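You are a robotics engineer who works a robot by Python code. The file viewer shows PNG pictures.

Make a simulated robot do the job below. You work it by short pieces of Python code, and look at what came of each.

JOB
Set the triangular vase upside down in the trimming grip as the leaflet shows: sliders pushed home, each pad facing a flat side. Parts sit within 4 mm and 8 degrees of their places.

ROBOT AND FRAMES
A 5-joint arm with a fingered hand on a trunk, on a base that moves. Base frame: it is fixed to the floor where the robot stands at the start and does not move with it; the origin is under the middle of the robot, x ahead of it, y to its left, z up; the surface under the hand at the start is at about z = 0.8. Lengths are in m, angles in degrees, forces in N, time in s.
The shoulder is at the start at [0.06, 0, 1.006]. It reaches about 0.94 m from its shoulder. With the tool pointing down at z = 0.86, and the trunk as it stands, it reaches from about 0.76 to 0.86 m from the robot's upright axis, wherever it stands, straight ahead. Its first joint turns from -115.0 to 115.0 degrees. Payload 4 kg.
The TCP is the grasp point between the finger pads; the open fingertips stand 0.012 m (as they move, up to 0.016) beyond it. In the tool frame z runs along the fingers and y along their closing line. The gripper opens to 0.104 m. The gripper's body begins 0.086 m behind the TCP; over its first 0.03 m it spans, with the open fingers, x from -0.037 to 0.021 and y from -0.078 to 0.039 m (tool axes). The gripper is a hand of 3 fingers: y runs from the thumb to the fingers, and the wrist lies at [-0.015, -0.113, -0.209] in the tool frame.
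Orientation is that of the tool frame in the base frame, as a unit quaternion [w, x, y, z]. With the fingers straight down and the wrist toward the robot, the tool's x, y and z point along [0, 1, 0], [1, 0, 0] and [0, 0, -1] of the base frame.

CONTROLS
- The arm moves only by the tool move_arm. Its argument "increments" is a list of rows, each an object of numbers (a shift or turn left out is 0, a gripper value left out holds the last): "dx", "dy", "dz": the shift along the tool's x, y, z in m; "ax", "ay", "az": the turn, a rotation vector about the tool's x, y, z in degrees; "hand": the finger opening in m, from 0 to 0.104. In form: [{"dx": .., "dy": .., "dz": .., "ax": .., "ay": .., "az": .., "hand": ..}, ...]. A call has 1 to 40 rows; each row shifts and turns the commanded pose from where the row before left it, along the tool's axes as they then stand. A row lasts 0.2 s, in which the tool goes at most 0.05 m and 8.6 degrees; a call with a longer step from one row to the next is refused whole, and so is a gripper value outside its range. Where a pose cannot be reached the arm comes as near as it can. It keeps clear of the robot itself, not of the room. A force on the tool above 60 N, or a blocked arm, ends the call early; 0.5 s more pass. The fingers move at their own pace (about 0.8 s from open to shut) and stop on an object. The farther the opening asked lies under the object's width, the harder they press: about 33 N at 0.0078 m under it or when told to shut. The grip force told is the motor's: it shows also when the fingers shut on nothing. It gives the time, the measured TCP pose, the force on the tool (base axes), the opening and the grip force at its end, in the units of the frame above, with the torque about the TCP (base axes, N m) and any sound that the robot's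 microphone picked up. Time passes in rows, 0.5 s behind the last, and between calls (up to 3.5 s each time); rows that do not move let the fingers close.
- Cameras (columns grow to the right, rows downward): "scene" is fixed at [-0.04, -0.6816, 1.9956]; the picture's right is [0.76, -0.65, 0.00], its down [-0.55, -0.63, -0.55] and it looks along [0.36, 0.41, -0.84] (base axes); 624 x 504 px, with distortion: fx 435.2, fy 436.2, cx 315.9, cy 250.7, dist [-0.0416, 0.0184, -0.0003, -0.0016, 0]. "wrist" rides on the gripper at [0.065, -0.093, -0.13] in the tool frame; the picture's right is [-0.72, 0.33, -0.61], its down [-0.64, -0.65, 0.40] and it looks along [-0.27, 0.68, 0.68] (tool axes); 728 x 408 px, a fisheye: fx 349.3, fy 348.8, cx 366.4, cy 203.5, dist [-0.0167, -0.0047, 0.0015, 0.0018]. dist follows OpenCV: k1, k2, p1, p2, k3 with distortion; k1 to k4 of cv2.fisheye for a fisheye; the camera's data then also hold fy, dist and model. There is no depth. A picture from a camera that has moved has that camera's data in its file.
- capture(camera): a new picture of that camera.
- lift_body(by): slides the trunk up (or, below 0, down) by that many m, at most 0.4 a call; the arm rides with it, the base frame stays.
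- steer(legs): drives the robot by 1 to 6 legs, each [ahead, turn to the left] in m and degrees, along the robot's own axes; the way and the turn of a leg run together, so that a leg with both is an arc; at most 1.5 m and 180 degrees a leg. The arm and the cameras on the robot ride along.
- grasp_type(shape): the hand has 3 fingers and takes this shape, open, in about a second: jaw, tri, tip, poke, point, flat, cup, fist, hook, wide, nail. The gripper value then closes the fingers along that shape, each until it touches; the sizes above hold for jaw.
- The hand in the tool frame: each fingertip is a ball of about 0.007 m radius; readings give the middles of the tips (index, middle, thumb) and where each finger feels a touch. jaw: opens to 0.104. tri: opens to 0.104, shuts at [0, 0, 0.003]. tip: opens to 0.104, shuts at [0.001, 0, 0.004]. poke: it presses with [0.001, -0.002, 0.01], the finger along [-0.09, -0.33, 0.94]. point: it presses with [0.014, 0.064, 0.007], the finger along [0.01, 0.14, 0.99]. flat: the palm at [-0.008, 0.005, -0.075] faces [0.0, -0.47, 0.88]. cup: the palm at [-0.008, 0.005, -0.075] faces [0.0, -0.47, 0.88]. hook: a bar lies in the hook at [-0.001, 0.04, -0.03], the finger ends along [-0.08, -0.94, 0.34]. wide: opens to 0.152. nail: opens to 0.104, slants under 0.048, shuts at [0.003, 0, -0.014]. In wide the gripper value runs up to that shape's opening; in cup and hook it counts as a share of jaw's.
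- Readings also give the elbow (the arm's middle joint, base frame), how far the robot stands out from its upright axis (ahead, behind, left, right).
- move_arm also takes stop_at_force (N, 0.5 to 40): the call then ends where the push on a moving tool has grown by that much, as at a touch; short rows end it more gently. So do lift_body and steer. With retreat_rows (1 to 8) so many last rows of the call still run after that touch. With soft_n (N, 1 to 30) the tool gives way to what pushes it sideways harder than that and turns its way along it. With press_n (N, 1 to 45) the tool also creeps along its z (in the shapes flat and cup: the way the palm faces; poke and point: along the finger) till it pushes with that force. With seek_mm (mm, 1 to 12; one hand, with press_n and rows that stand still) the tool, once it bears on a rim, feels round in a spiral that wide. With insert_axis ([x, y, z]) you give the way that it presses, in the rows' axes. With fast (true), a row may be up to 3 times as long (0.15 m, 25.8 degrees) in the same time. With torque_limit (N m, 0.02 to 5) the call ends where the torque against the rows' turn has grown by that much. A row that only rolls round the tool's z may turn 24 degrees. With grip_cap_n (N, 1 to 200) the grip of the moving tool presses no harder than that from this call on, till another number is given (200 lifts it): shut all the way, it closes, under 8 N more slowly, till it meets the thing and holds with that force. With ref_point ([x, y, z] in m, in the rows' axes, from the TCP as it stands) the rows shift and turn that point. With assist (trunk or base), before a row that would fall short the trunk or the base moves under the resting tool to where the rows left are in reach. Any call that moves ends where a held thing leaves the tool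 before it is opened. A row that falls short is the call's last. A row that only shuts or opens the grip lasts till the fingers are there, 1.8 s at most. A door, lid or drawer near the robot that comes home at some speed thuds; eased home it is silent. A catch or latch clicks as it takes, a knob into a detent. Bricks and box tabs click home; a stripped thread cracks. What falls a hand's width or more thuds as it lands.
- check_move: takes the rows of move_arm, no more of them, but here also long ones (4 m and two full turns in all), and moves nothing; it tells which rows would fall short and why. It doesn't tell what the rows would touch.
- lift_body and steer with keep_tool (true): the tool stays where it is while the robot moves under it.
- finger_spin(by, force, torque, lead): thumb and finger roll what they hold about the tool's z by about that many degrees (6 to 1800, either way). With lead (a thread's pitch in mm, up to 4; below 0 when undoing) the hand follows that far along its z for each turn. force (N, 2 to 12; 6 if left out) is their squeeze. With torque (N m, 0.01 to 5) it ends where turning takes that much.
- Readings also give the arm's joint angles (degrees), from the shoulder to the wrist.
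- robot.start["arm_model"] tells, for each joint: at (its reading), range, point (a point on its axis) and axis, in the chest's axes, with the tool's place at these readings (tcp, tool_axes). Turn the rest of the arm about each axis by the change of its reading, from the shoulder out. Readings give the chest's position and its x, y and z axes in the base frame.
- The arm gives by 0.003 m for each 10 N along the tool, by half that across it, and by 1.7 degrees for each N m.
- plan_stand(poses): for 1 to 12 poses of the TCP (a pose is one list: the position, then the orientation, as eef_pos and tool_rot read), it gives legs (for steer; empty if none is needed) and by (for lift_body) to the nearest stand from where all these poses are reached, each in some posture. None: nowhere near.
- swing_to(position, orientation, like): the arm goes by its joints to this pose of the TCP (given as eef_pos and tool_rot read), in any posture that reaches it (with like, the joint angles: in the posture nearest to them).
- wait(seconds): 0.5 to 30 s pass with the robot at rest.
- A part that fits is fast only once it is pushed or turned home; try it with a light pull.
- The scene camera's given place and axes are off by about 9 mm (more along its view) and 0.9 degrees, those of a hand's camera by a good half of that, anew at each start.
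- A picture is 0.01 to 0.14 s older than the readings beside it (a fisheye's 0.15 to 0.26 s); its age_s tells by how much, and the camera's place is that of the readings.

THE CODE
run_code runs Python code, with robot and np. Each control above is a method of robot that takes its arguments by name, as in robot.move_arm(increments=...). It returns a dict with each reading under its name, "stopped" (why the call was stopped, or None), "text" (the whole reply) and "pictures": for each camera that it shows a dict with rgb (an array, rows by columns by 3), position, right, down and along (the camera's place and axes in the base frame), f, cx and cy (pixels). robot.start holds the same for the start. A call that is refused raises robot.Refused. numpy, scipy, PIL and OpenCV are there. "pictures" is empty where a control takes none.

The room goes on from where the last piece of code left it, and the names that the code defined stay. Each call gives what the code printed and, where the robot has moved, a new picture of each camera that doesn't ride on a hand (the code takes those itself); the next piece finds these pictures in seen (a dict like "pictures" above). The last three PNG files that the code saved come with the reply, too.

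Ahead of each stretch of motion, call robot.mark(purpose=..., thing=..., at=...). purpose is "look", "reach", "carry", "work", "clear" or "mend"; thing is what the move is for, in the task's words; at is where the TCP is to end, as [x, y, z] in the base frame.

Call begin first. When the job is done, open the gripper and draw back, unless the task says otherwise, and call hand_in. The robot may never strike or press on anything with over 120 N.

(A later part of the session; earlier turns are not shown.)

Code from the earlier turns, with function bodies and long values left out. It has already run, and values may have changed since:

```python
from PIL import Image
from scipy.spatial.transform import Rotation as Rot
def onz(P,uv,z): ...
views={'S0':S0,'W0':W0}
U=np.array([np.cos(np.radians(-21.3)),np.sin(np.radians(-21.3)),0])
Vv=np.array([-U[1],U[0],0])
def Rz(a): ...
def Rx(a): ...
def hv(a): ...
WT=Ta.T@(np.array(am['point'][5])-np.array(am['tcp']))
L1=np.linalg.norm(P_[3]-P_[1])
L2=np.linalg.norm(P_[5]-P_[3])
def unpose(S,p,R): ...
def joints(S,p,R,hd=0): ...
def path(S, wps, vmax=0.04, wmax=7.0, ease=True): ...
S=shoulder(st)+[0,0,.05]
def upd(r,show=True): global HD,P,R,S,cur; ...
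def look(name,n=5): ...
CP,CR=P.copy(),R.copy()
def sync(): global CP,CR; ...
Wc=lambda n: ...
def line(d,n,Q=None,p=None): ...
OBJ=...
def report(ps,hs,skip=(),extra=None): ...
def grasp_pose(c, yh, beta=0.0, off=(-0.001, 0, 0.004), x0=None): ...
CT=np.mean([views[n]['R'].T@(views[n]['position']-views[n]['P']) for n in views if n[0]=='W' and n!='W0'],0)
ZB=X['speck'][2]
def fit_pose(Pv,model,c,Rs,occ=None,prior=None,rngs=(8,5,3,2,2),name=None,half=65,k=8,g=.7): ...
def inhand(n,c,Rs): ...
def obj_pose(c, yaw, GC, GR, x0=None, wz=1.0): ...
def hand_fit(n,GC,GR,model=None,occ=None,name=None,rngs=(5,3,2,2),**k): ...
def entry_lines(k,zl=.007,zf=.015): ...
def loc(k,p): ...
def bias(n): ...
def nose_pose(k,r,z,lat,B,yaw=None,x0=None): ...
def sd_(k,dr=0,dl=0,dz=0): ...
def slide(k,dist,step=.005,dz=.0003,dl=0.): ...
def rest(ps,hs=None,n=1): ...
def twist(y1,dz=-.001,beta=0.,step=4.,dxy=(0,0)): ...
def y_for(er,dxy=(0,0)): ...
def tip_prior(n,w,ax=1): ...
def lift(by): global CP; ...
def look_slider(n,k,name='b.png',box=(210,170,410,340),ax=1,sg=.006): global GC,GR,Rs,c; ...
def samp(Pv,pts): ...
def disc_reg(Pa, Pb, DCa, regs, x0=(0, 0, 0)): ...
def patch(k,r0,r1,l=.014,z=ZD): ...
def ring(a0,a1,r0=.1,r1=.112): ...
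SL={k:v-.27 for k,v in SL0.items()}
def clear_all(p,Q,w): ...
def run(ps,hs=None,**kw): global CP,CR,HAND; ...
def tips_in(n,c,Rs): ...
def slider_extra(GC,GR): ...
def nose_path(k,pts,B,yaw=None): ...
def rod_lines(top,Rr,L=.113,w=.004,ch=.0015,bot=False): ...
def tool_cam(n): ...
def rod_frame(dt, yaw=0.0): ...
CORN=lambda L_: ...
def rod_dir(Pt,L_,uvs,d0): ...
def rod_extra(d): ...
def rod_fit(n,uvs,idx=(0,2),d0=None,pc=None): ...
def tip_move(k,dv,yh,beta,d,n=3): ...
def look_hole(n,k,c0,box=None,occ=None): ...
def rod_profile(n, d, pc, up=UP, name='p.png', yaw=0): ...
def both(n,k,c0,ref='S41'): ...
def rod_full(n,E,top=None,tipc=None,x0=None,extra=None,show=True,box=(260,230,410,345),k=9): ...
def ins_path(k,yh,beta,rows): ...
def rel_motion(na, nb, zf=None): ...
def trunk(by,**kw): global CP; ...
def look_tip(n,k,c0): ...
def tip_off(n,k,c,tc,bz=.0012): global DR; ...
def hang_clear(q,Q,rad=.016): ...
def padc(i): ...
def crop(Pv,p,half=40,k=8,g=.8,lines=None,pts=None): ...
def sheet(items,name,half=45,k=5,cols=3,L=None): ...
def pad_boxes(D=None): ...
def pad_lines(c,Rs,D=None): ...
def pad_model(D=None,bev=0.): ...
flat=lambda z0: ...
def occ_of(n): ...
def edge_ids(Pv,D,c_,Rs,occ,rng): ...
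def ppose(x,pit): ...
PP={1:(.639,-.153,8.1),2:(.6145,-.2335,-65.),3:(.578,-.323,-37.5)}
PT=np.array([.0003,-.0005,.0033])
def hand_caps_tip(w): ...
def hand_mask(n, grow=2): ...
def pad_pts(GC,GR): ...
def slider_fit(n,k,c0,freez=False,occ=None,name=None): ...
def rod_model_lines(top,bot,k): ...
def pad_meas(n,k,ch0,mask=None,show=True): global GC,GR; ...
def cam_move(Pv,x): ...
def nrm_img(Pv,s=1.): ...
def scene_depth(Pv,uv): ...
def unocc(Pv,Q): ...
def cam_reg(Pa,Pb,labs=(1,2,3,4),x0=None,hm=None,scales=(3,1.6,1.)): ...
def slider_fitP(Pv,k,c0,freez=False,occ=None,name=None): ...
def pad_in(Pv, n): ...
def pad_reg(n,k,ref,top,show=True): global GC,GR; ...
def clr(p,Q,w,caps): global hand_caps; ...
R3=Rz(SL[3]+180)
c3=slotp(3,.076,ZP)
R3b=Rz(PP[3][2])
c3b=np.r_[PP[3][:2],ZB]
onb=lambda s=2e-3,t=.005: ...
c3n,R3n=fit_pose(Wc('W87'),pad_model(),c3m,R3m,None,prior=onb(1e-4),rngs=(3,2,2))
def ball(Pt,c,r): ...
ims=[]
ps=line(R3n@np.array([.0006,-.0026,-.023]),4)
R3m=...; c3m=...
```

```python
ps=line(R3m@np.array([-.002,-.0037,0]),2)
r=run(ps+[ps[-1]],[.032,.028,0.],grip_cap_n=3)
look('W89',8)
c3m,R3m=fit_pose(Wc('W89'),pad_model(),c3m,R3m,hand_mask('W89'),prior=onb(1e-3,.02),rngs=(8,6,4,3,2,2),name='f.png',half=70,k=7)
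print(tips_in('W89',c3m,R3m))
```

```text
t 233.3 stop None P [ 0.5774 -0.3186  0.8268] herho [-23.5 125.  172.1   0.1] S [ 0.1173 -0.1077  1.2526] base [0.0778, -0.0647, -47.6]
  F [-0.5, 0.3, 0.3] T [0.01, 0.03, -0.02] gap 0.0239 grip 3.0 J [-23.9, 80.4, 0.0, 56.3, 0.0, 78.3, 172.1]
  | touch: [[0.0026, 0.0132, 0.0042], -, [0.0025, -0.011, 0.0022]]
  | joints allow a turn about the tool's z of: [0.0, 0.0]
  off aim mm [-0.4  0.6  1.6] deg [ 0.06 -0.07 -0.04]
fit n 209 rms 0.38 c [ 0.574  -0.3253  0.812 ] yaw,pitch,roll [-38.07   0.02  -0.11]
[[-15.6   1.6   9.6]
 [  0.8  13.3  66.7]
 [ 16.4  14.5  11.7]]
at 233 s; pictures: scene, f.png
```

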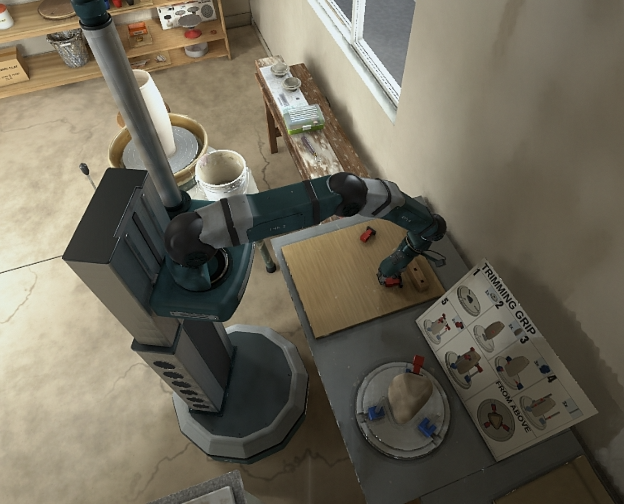

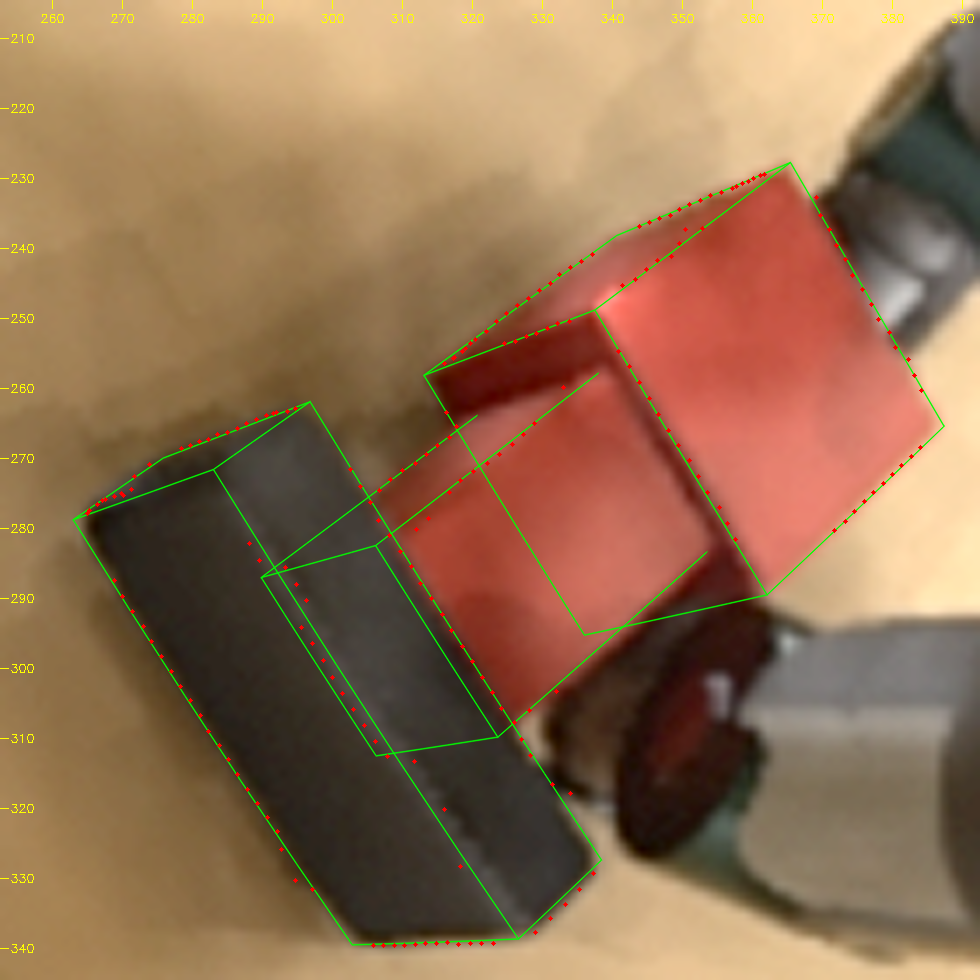

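```python
r=run([(CP,CR)]*2,[0.,0.],grip_cap_n=12)
look('W90',8)
c3m,R3m=fit_pose(Wc('W90'),pad_model(),c3m,R3m,hand_mask('W90'),prior=onb(2e-3,.05),rngs=(8,6,4,3,2,2),name='f.png',half=70,k=7)
print(tips_in('W90',c3m,R3m))
GC,GR=inhand('W90',c3m,R3m); gp,Qp,err=obj_pose(c3,SL[3]+180,GC,GR,[53,-4]); print(GC,gp,err,clr(gp[:3],Qp,.024,hand_caps_tip))
```

```text
t 234.2 stop None P [ 0.5775 -0.3186  0.8267] herho [-23.5 125.  172.1   0.1] S [ 0.1174 -0.1077  1.2526] base [0.0778, -0.0647, -47.6]
  F [0.0, -0.7, 0.8] T [0.03, 0.0, -0.03] gap 0.0227 grip 5.1 J [-23.9, 80.4, 0.0, 56.3, 0.0, 78.3, 172.1]
  | mean force: [0.16, -0.06, -0.44]
  | touch: [[0.0023, 0.0131, 0.0025], -, [0.0026, -0.0113, 0.0025]]
  | joints allow a turn about the tool's z of: [0.0, 0.0]
  off aim mm [-0.3  0.6  1.5] deg [ 0.06 -0.07 -0.04]
fit n 212 rms 0.38 c [ 0.5737 -0.3259  0.812 ] yaw,pitch,roll [-38.71   0.69  -0.03]
[[-15.8   3.4  11.1]
 [ -1.3  12.5  73. ]
 [ 15.4  15.1  11.6]]
[0.0093 0.0042 0.0134] [ 0.3187 -0.6869  0.9774 55.7346 -6.7971] [ 0.119  -0.3627  0.2399] (np.float64(12.3), array([ 0.  , -0.03, -0.05]))
at 234 s; pictures: scene, f.png
```

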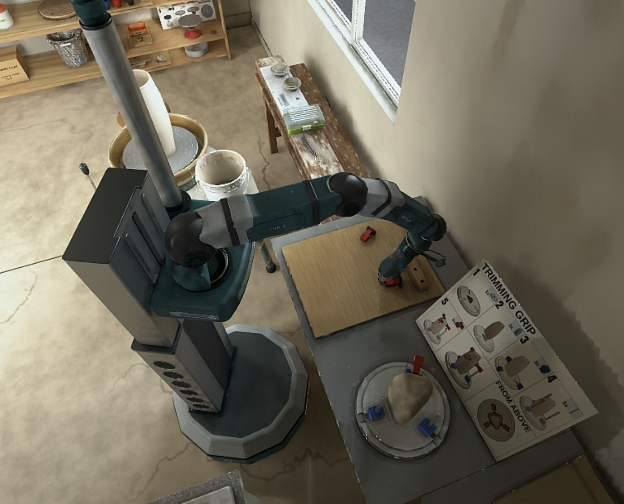

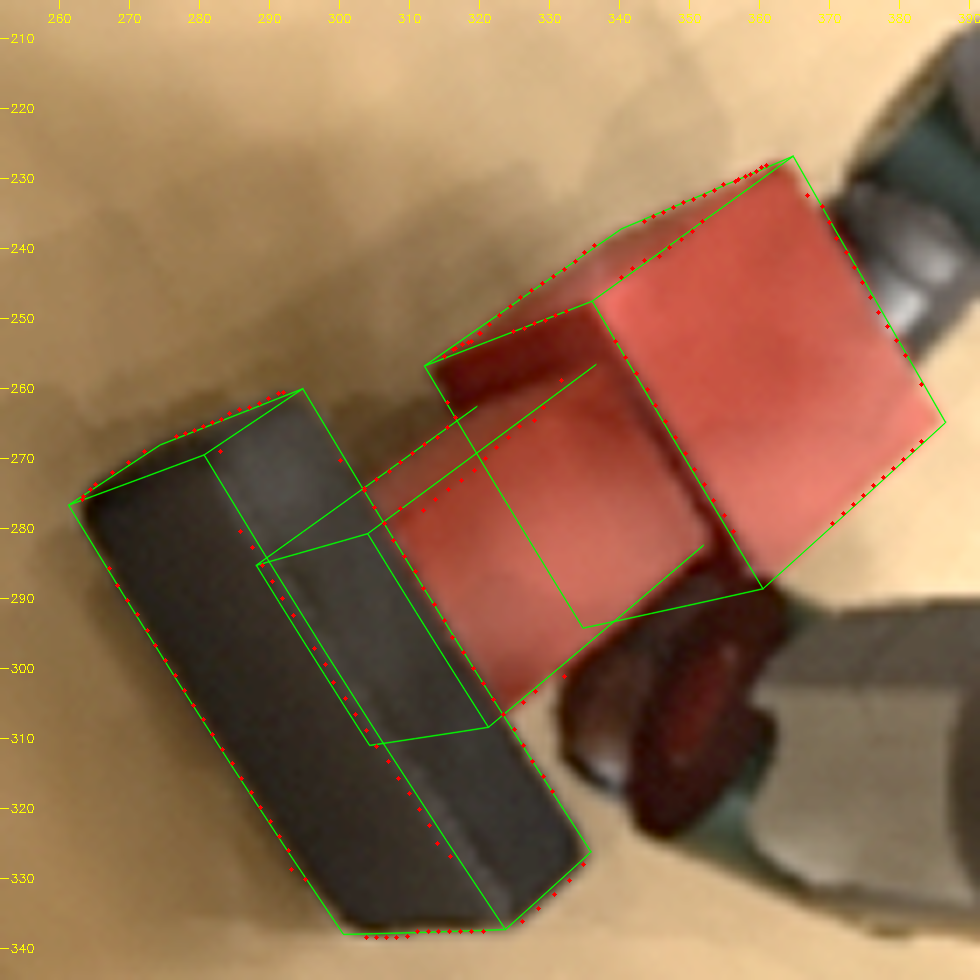

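```python
r=robot.capture(camera='wrist'); print(r['text'][:900])
look('W91',8)
c3m,R3m=fit_pose(Wc('W91'),pad_model(),c3m,R3m,hand_mask('W91'),prior=onb(2e-3,.05),rngs=(4,3,2,2),name='f.png',half=70,k=7)
print(tips_in('W91',c3m,R3m))
Image.fromarray(np.hstack([crop(Wc(n),c3m+R3m@[.015,.012,.012],35,8,g=.6) for n in('W89','W90','W91')])).save('a.png')
```

```text
taken
fit n 210 rms 0.37 c [ 0.5738 -0.3259  0.812 ] yaw,pitch,roll [-38.77   0.58   0.06]
[[-15.8   3.4  11.2]
 [ -1.3  12.6  73. ]
 [ 15.4  15.2  11.6]]
at 234 s; pictures: f.png, a.png
```

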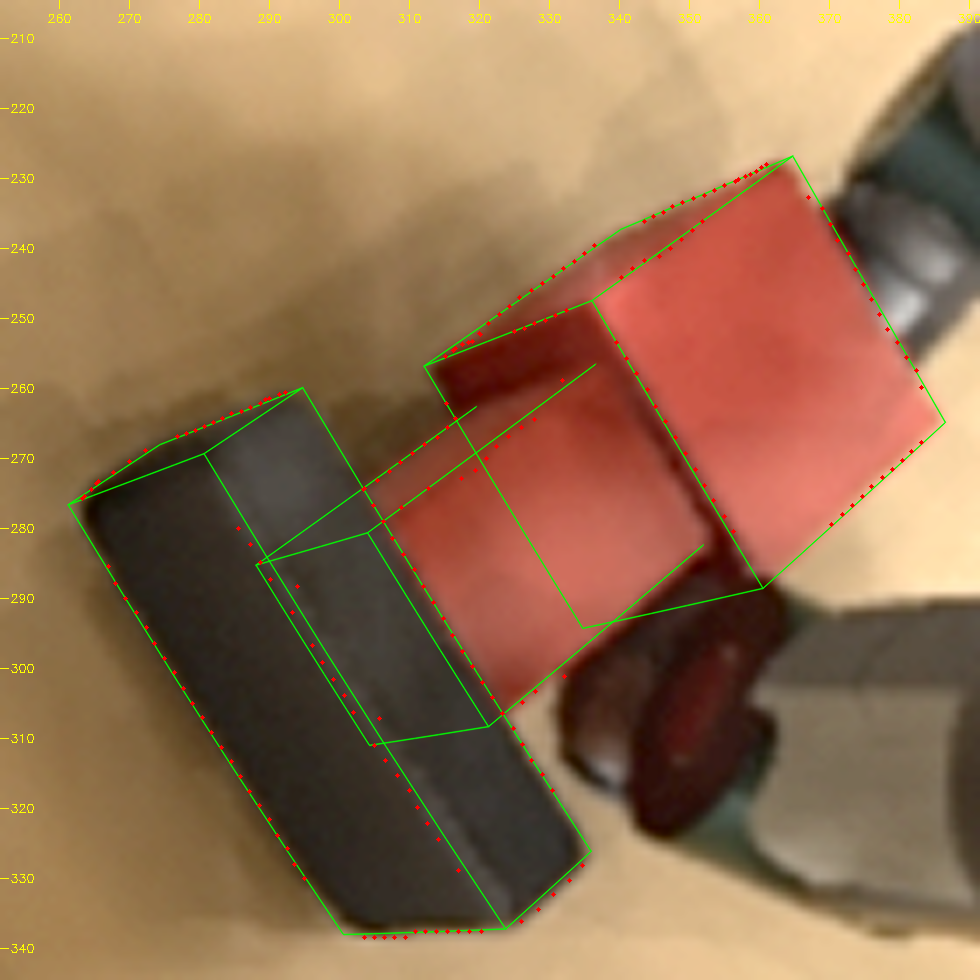

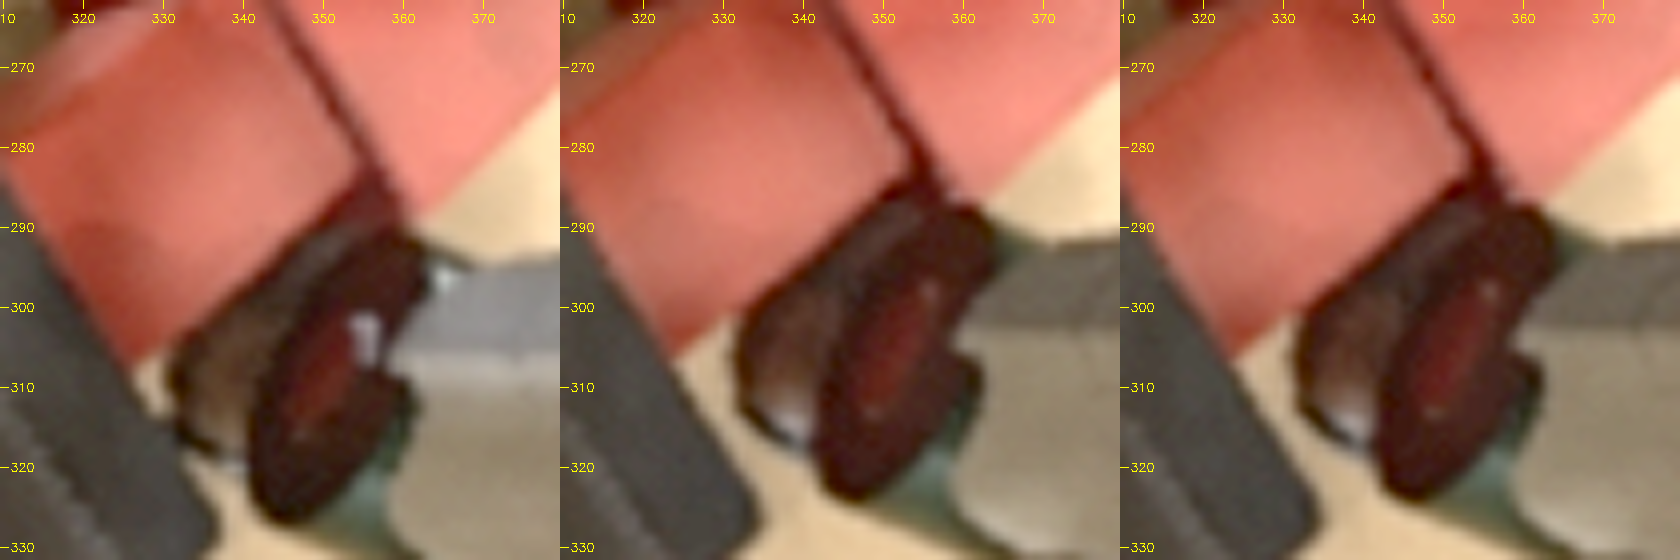

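```python
GC,GR=inhand('W91',c3m,R3m); gp,Qp,err=obj_pose(c3,SL[3]+180,GC,GR,[53,-4])
robot.mark(purpose='carry',thing='second pad',at=[float(x) for x in gp[:3]])
r=run(line([-.002,0,.022],3),grip_cap_n=6)
look('W92',8)
GC,GR,cp,Rp=hand_fit('W92',GC,GR,pad_model(),hand_mask('W92'),rngs=(8,6,4,3,2,2),name='f.png',half=70,k=7); print(tips_in('W92',cp,Rp))
gp,Qp,err=obj_pose(c3,SL[3]+180,GC,GR,[53,-4]); print(gp,err,clr(gp[:3],Qp,.024,hand_caps_tip))
```

```text
t 235.3 stop None P [ 0.576  -0.3199  0.8492] herho [-23.7 125.  172.   -0. ] S [ 0.1173 -0.1077  1.2526] base [0.0778, -0.0647, -47.6]
  F [0.3, -0.1, -1.1] T [-0.01, 0.0, 0.02] gap 0.0197 grip 2.8 J [-23.9, 76.7, 0.0, 59.9, 0.0, 78.4, 172.1]
  | touch: [[0.0015, 0.0126, 0.0042], -, [0.0023, -0.0094, 0.0032]]
  | joints allow a turn about the tool's z of: [0.0, 0.0]
  off aim mm [ 0.2 -0.7  2. ] deg [ 0.06 -0.07  0.05]
fit n 170 rms 0.44 c [ 0.5741 -0.3241  0.834 ] yaw,pitch,roll [-38.76   2.51   6.29]
in hand [0.008  0.0041 0.0143]
[[-16.5   2.2   8.9]
 [ -2.8  19.2  68.2]
 [ 15.4  15.2  11.2]]
[ 0.3196 -0.6861  0.9779 55.5049 -3.5489] [-1.3352  4.0918 -2.7316] (np.float64(11.6), array([ 0.  , -0.03, -0.05]))
at 235 s; pictures: scene, f.png
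```

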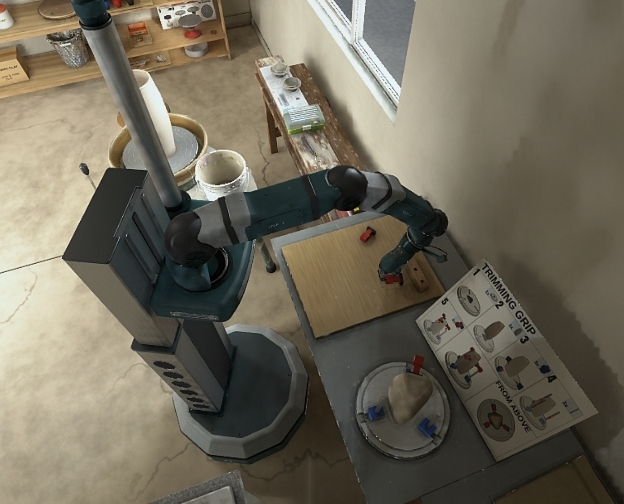

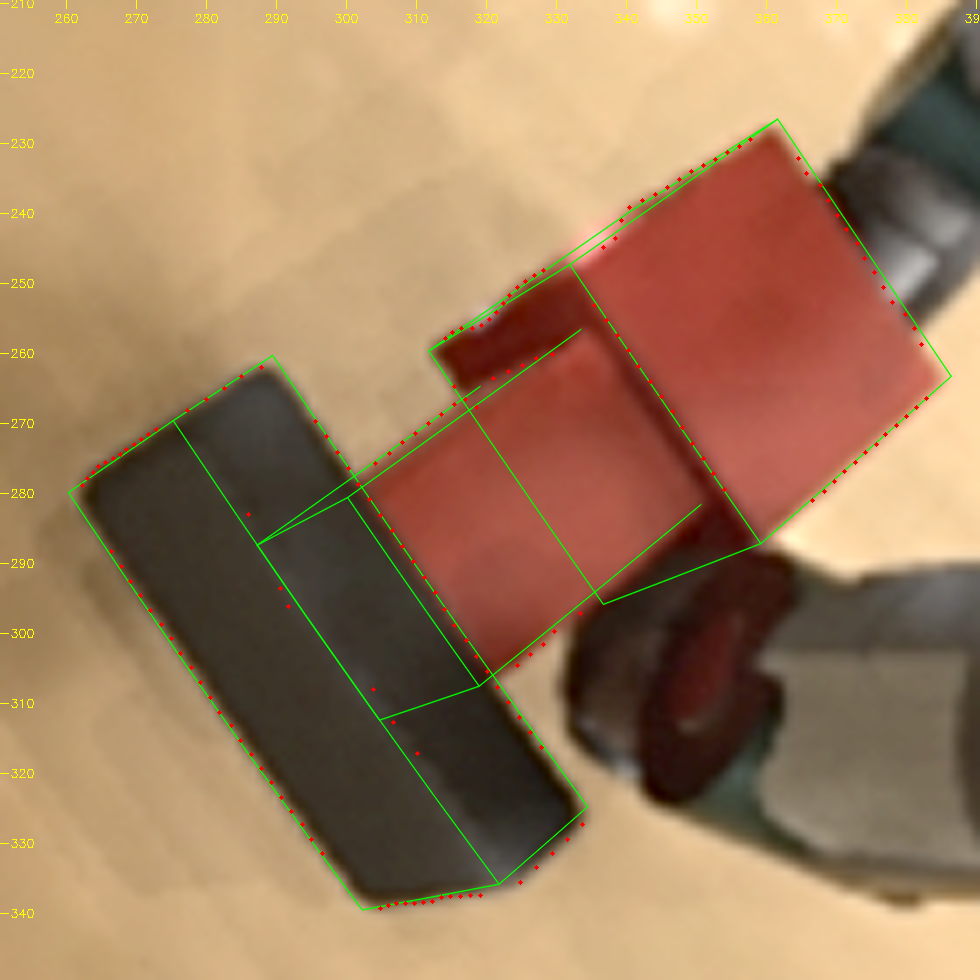

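```python
r=run(line([-.003,0,.018],3),[0.]*3,grip_cap_n=15)
look('W93',8)
GC,GR,cp,Rp=hand_fit('W93',GC,GR,pad_model(),hand_mask('W93'),rngs=(8,6,4,3,2,2),name='f.png',half=70,k=7); print(tips_in('W93',cp,Rp))
gp,Qp,err=obj_pose(c3,SL[3]+180,GC,GR,[53,-4]); print(gp,err,clr(gp[:3],Qp,.024,hand_caps_tip))
```

```text
t 236.3 stop stopped in row 3: the held thing left the tool; the commanded pose is now the measured one P [ 0.5741 -0.3194  0.8579] herho [-23.7 125.  172.    0. ] S [ 0.1182 -0.1086  1.2525] base [0.0778, -0.0647, -47.6]
  F [-0.2, -0.2, 0.3] T [0.0, -0.01, -0.01] gap 0.0027 grip 0.1 J [-23.9, 75.0, 0.0, 61.9, 0.0, 78.1, 172.1]
  | joints allow a turn about the tool's z of: [0.0, 0.0]
  | stopped in row 3: the held thing left the tool; the commanded pose is now the measured one
  off aim mm [ 1.3 -0.2 -7.3] deg [ 0.06 -0.07  0.18]
fit n 46 rms 0.49 c [ 0.5796 -0.3303  0.8521] yaw,pitch,roll [-32.53  -9.25  11.77]
in hand [ 0.0131 -0.0065  0.0034]
[[-19.7   7.4   0.2]
 [ -0.2  26.4  48.1]
 [ -0.6  13.6  -0.8]]
[ 0.3164 -0.6957  0.967  43.1781  3.6051] [-0.5458  1.779  -1.808 ] (np.float64(7.8), array([ 0.  , -0.03, -0.05]))
at 236 s; pictures: scene, f.png
```

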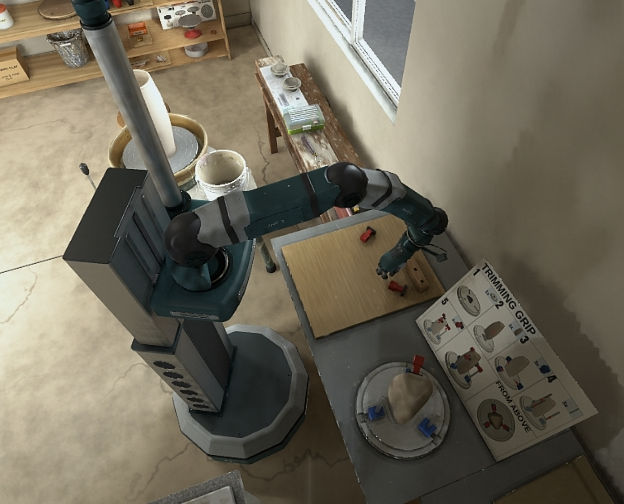

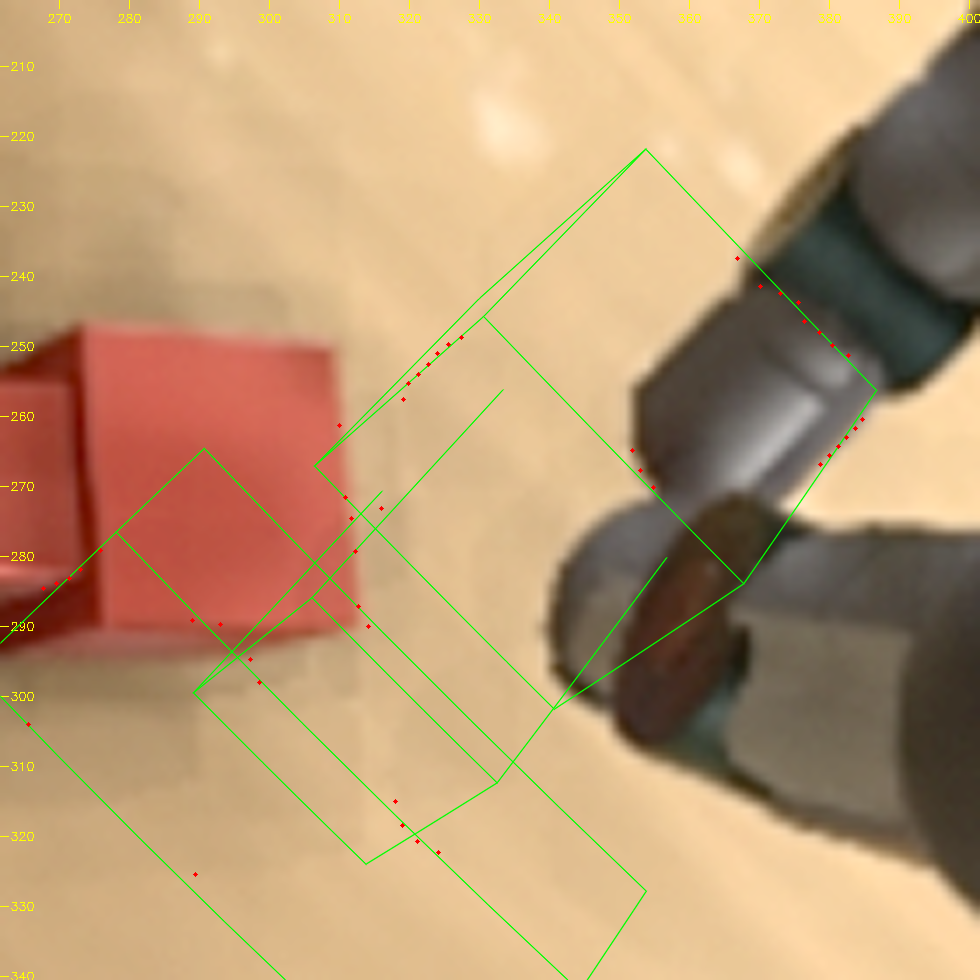

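```python
Wp=views['W93']; Image.fromarray(Wp['rgb']).resize((1456,816),Image.LANCZOS).save('a.png')
q=onz(Wc('W93'),np.array([[273.5,247],[309.3,250.5],[312.7,290],[276,290]]),ZB+.02); print(q,np.linalg.norm(q-np.roll(q,1,0),axis=1))
cc=q.mean(0); dd=(q[0]+q[3]-q[1]-q[2]); yaw=np.degrees(np.arctan2(dd[1],dd[0])); print(cc,yaw)
c3m,R3m=fit_pose(Wc('W93'),pad_model(),np.r_[cc[:2],ZB],Rz(yaw),None,prior=onb(1e-3,.02),rngs=(6,4,3,2,2),name='f.png',half=70,k=7)
```

```text
[[ 0.5719 -0.3549  0.8308]
 [ 0.565  -0.3347  0.8308]
 [ 0.5849 -0.3276  0.8308]
 [ 0.5922 -0.3477  0.8308]] [0.0215 0.0213 0.0211 0.0214]
[ 0.5785 -0.3412  0.8308] -70.57309804237713
fit n 232 rms 0.38 c [ 0.578  -0.3405  0.8095] yaw,pitch,roll [-69.99  -0.05   0.21]
at 236 s; pictures: a.png, f.png
```

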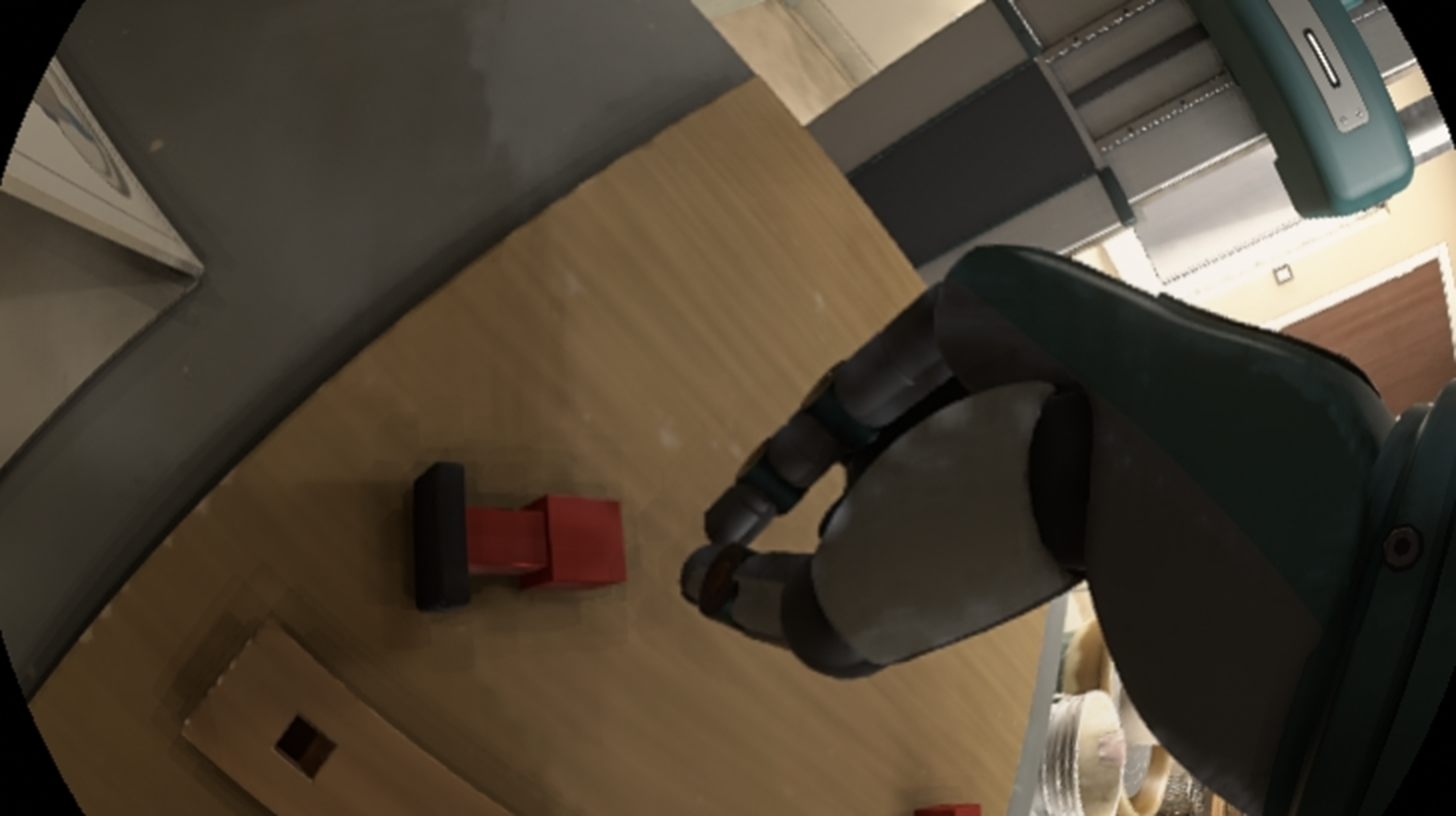

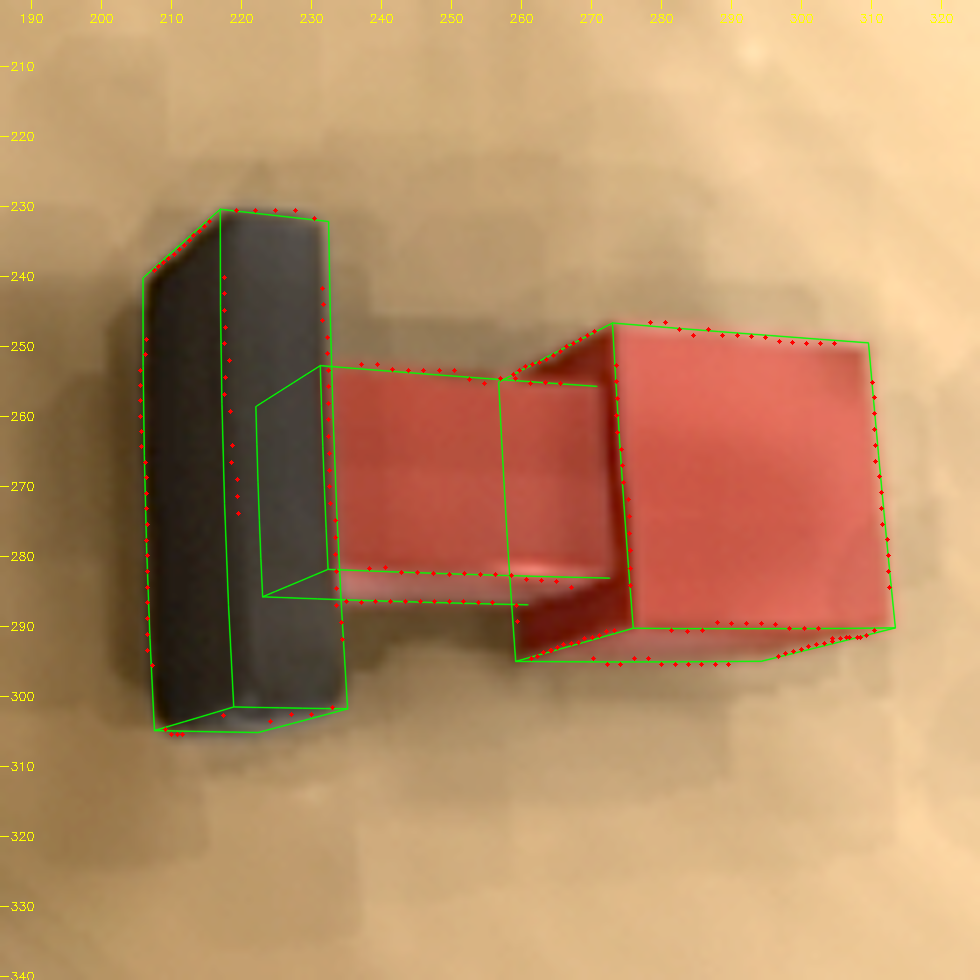

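```python
PP[3]=(.5783,-.3408,-70.2); c3b=np.r_[PP[3][:2],ZB]; R3b=Rz(PP[3][2]); OBJ['P3']=(c3b+[0,0,.01],c3b+[0,0,.01]+.028*hv(PP[3][2]),.017)
print(L1,L2,[(a['range']) for a in robot.start['arm_model']['joints']] if 'joints' in robot.start['arm_model'] else robot.start['arm_model'])
S_=S.copy()
for fwd in(0,.03,.055):
  for dz in(0,.05):
    S=S_+fwd*hv(HD)+[0,0,dz]
    for beta in(0,5):
      for hov_ in(0,.045):
        g,Q=grasp_pose(c3+R3@[0,0,.011+hov_],SL[3]+180+43.5,beta,PT,[130,146]); J=joints(S,g[:3],Q,HD)
        print('M fwd',fwd,'dz',dz,'beta',beta,'hov',hov_,g[3:].round(1),None if J is None else J[0].round(),clr(g[:3],Q,.04,hand_caps_tip)[0],loc(3,g[:3]+Q@CT).round(3))
S=S_
for beta in(0,4,7):
    g,Q=grasp_pose(c3+R3@[0,0,.011],SL[3]+43.5,beta,PT,[50,-30]); print('L',beta,g[3:].round(1),clr(g[:3],Q,.03,hand_caps_tip),clr(g[:3],Q,.04,hand_caps_tip)[0],loc(3,g[:3]+Q@CT).round(3))
```

```text
0.341390773161783 0.35664764123711795 {'at': [33.74, -17.64, 0.0, 132.02, 0.0, 28.62, 0.53], 'range': [[-112.0, 112.0], [-18.0, 155.0], [0.0, 0.0], [2.0, 147.0], [0.0, 0.0], [-115.0, 115.0], [-172.0, 172.0]], 'point': [[0.06, -0.0001, -0.0999], [0.06, -0.0001, 0.0001], [0.0344, 0.0171, 0.0971], [0.0041, 0.0373, 0.3348], [0.1029, -0.0287, 0.322], [0.2856, -0.1507, 0.2225], [0.3206, -0.1741, 0.1665]], 'axis': [[0.0, 0.0001, -1.0], [0.5554, 0.8316, 0.0], [0.0, 0.0, 0.0], [0.5554, 0.8316, 0.0], [0.0, 0.0, 0.0], [0.5554, 0.8316, 0.0], [0.5005, -0.3342, -0.7986]], 'slides': [False, False, False, False, False, False, False], 'tcp': [0.3886, -0.201, 0.0133], 'tool_axes': [[0.5615, 0.8275, 0.0056], [0.8275, -0.5615, 0.0], [0.0031, 0.0046, -1.0]]}
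M fwd 0 dz 0 beta 0 hov 0 [132.1 146.5] None 16.0 [[ 0.219 -0.017  1.074]]
M fwd 0 dz 0 beta 0 hov 0.045 [132.1 146.5] None 25.0 [[ 0.219 -0.017  1.119]]
M fwd 0 dz 0 beta 5 hov 0 [126.5 146.7] None 14.2 [[ 0.209 -0.02   1.087]]
M fwd 0 dz 0 beta 5 hov 0.045 [126.5 146.7] None 24.1 [[ 0.209 -0.02   1.132]]
M fwd 0 dz 0.05 beta 0 hov 0 [132.1 146.5] None 16.0 [[ 0.219 -0.017  1.074]]
M fwd 0 dz 0.05 beta 0 hov 0.045 [132.1 146.5] None 25.0 [[ 0.219 -0.017  1.119]]
M fwd 0 dz 0.05 beta 5 hov 0 [126.5 146.7] None 14.2 [[ 0.209 -0.02   1.087]]
M fwd 0 dz 0.05 beta 5 hov 0.045 [126.5 146.7] None 24.1 [[ 0.209 -0.02   1.132]]
M fwd 0.03 dz 0 beta 0 hov 0 [132.7 144.8] None 16.3 [[ 0.22  -0.018  1.072]]
M fwd 0.03 dz 0 beta 0 hov 0.045 [132.7 144.8] None 25.0 [[ 0.22  -0.018  1.117]]
M fwd 0.03 dz 0 beta 5 hov 0 [127. 145.] None 14.4 [[ 0.21  -0.021  1.085]]
M fwd 0.03 dz 0 beta 5 hov 0.045 [127. 145.] None 24.3 [[ 0.21  -0.021  1.13 ]]
M fwd 0.03 dz 0.05 beta 0 hov 0 [132.7 144.8] None 16.3 [[ 0.22  -0.018  1.072]]
M fwd 0.03 dz 0.05 beta 0 hov 0.045 [132.7 144.8] None 25.0 [[ 0.22  -0.018  1.117]]
M fwd 0.03 dz 0.05 beta 5 hov 0 [127. 145.] None 14.4 [[ 0.21  -0.021  1.085]]
M fwd 0.03 dz 0.05 beta 5 hov 0.045 [127. 145.] None 24.3 [[ 0.21  -0.021  1.13 ]]
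M fwd 0.055 dz 0 beta 0 hov 0 [133.3 143.2] None 16.4 [[ 0.222 -0.02   1.069]]
M fwd 0.055 dz 0 beta 0 hov 0.045 [133.3 143.2] None 25.0 [[ 0.222 -0.02   1.114]]
M fwd 0.055 dz 0 beta 5 hov 0 [127.5 143.4] [ 26.  76.  38. 104. 143.] 14.6 [[ 0.212 -0.023  1.082]]
M fwd 0.055 dz 0 beta 5 hov 0.045 [127.5 143.4] [ 26.  71.  40. 106. 143.] 24.5 [[ 0.212 -0.023  1.127]]
M fwd 0.055 dz 0.05 beta 0 hov 0 [133.3 143.2] None 16.4 [[ 0.222 -0.02   1.069]]
M fwd 0.055 dz 0.05 beta 0 hov 0.045 [133.3 143.2] None 25.0 [[ 0.222 -0.02   1.114]]
M fwd 0.055 dz 0.05 beta 5 hov 0 [127.5 143.4] [ 26.  83.  32. 102. 143.] 14.6 [[ 0.212 -0.023  1.082]]
M fwd 0.055 dz 0.05 beta 5 hov 0.045 [127.5 143.4] [ 26.  77.  37. 103. 143.] 24.5 [[ 0.212 -0.023  1.127]]
L 0 [ 48.5 -31.6] (np.float64(3.9), array([ 0.   , -0.031, -0.05 ])) 2.4 [[-0.065  0.015  1.077]]
L 4 [ 52.9 -31.6] (np.float64(7.8), array([ 0.   , -0.031, -0.05 ])) 6.5 [[-0.057  0.018  1.086]]
L 7 [ 56.3 -31.4] (np.float64(11.0), array([ 0.   , -0.031, -0.05 ])) 9.8 [[-0.051  0.02   1.093]]
at 236 s; pictures: none, as the robot has not moved
```

```python
sync()
W0=.040; TH=np.array([.0005,-(W0/2+.008),.0032]); BET=4.
gL,QL=grasp_pose(c3+R3@[0,0,.0125],SL[3]+43.5,BET,PT,[50,-30]); print(gL)
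# pad yaw on the board that needs no twist
for ph in(-42,-40,-38,-36):
    cc=c3b+[-.017,-.001,0]; g,Q=grasp_pose(cc+[0,0,.0125],ph+223.5,BET,PT,[128,148]); print(ph,g[3:].round(1),obj_pose(c3,SL[3]+180,Q.T@(cc-g[:3]),Q.T@Rz(ph),gL[3:])[2].round(1),joints(S,g[:3],Q,HD)[0].round())
YH=-37.+223.5
g,Q=grasp_pose(c3b+R3b@[.0205,.022,.032],YH,BET,TH,[128,148])
h,e,rho,_=unpose(S,CP,CR)
ps,hs=path(S,[[*CP,e,rho,.02],[*g,W0]],vmax=.03,wmax=6.)
ok=report(ps,hs,skip=()); print(g, loc(3,g[:3]+Q@CT),(g[:3]+Q@CT)@Vv,(g[:3]+Q@WT)@U)
```

```text
[  0.3288  -0.6867   0.9789  52.9086 -31.5699]
-42 [129.7 140.5] [ 1.1 -2.9  2.3] [-18.  84.  50.  86. 140.]
-40 [131.  137.3] [ 1.5 -4.   3.3] [-18.  86.  47.  88. 137.]
-38 [132.4 134. ] [ 2.  -5.2  4.5] [-18.  88.  43.  92. 134.]
-36 [134.1 130.7] [ 2.4 -6.4  5.8] [-18.  91.  38.  96. 131.]
9 [('P3', 15), ('P3', 13), ('P3', 11), ('P3', 10), ('P3', 9), ('P3', 7), ('P3', 7), ('P3', 6), ('P3', 6)]
J min [-24.  75.  26.  79. 132.] max [-17.  95.  61. 103. 170.]
every row is in reach
[  0.5781  -0.357    0.8438 133.5449 131.7743] [[-0.1293  0.3574  0.928 ]] -0.19156209685686365 0.8011626432790894
at 236 s; pictures: scene
```

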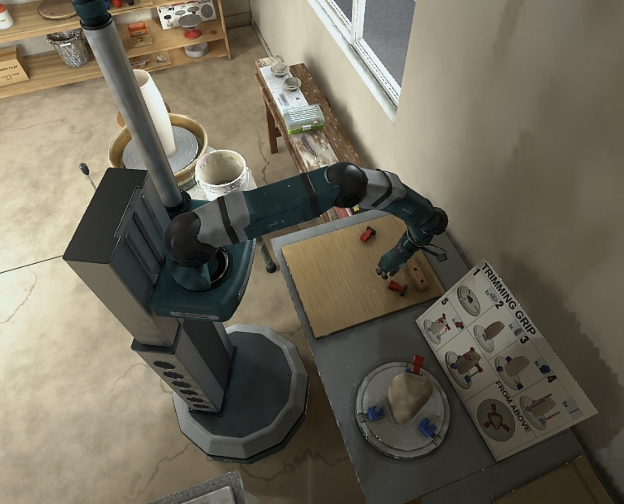

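```python
q=onz(Wc('W93'),np.array([[100,138],[60,172],[5,232]],float),.8005); print('easel foot u,v',q@U,q@Vv)
YH=-43.5+223.5
g,Q=grasp_pose(c3b+R3b@[.0205,.022,.032],YH,BET,TH,[128,148])
ps,hs=path(S,[[*CP,e,rho,.02],[*g,W0]],vmax=.03,wmax=6.)
ok=report(ps,hs,skip=('P3','floor')); print(g,(g[:3]+Q@CT),(g[:3]+Q@CT)@Vv,(g[:3]+Q@WT)@U)
if ok:
    robot.mark(purpose='mend',thing='second pad',at=[float(x) for x in g[:3]+[-.012,0,-.018]])
    r=run(ps,hs,grip_cap_n=3)
    Wp=look('W94',8); Image.fromarray(Wp['rgb']).resize((1456,816),Image.LANCZOS).save('a.png')
    c3m,R3m=fit_pose(Wc('W94'),pad_model(),c3b,R3b,hand_mask('W94'),prior=onb(2e-3,.01),rngs=(8,6,4,3,2,2),name='f.png',half=70,k=7)
    print(tips_in('W94',c3m,R3m))
```

```text
easel foot u,v [0.6811 0.7113 0.7549] [-0.2321 -0.2309 -0.2273]
7 [('rack', 53), ('leaf', 48), ('leaf', 39), ('leaf', 32), ('leaf', 26), ('leaf', 22), ('leaf', 20)]
J min [-24.  75.  45.  79. 143.] max [-19.  85.  61.  90. 170.]
every row is in reach
[  0.5778  -0.3534   0.844  128.9095 142.6228] [ 0.6634 -0.4642  0.9456] -0.19148516669598978 0.7832241819912886
t 238.2 stop None P [ 0.577  -0.3526  0.8435] herho [-29.2 128.7 142.7   0. ] S [ 0.1171 -0.1068  1.2535] base [0.0778, -0.0647, -47.6]
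  F [0.5, 0.0, 0.1] T [0.0, -0.01, -0.01] gap 0.0399 grip 0.1 J [-18.4, 84.6, 0.0, 45.0, 0.0, 89.1, 142.8]
  | joints allow a turn about the tool's z of: [0.0, 0.0]
  off aim mm [-0.8  0.8 -0.5] deg [-0.18 -0.18 -0.17]
fit n 201 rms 0.42 c [ 0.5738 -0.3404  0.8114] yaw,pitch,roll [-69.66   0.39   0.38]
[[  1.5 -24.2  27.3]
 [ 20.2  -2.1  80.4]
 [ 20.1  27.   32.6]]
at 238 s; pictures: scene, a.png, f.png
```

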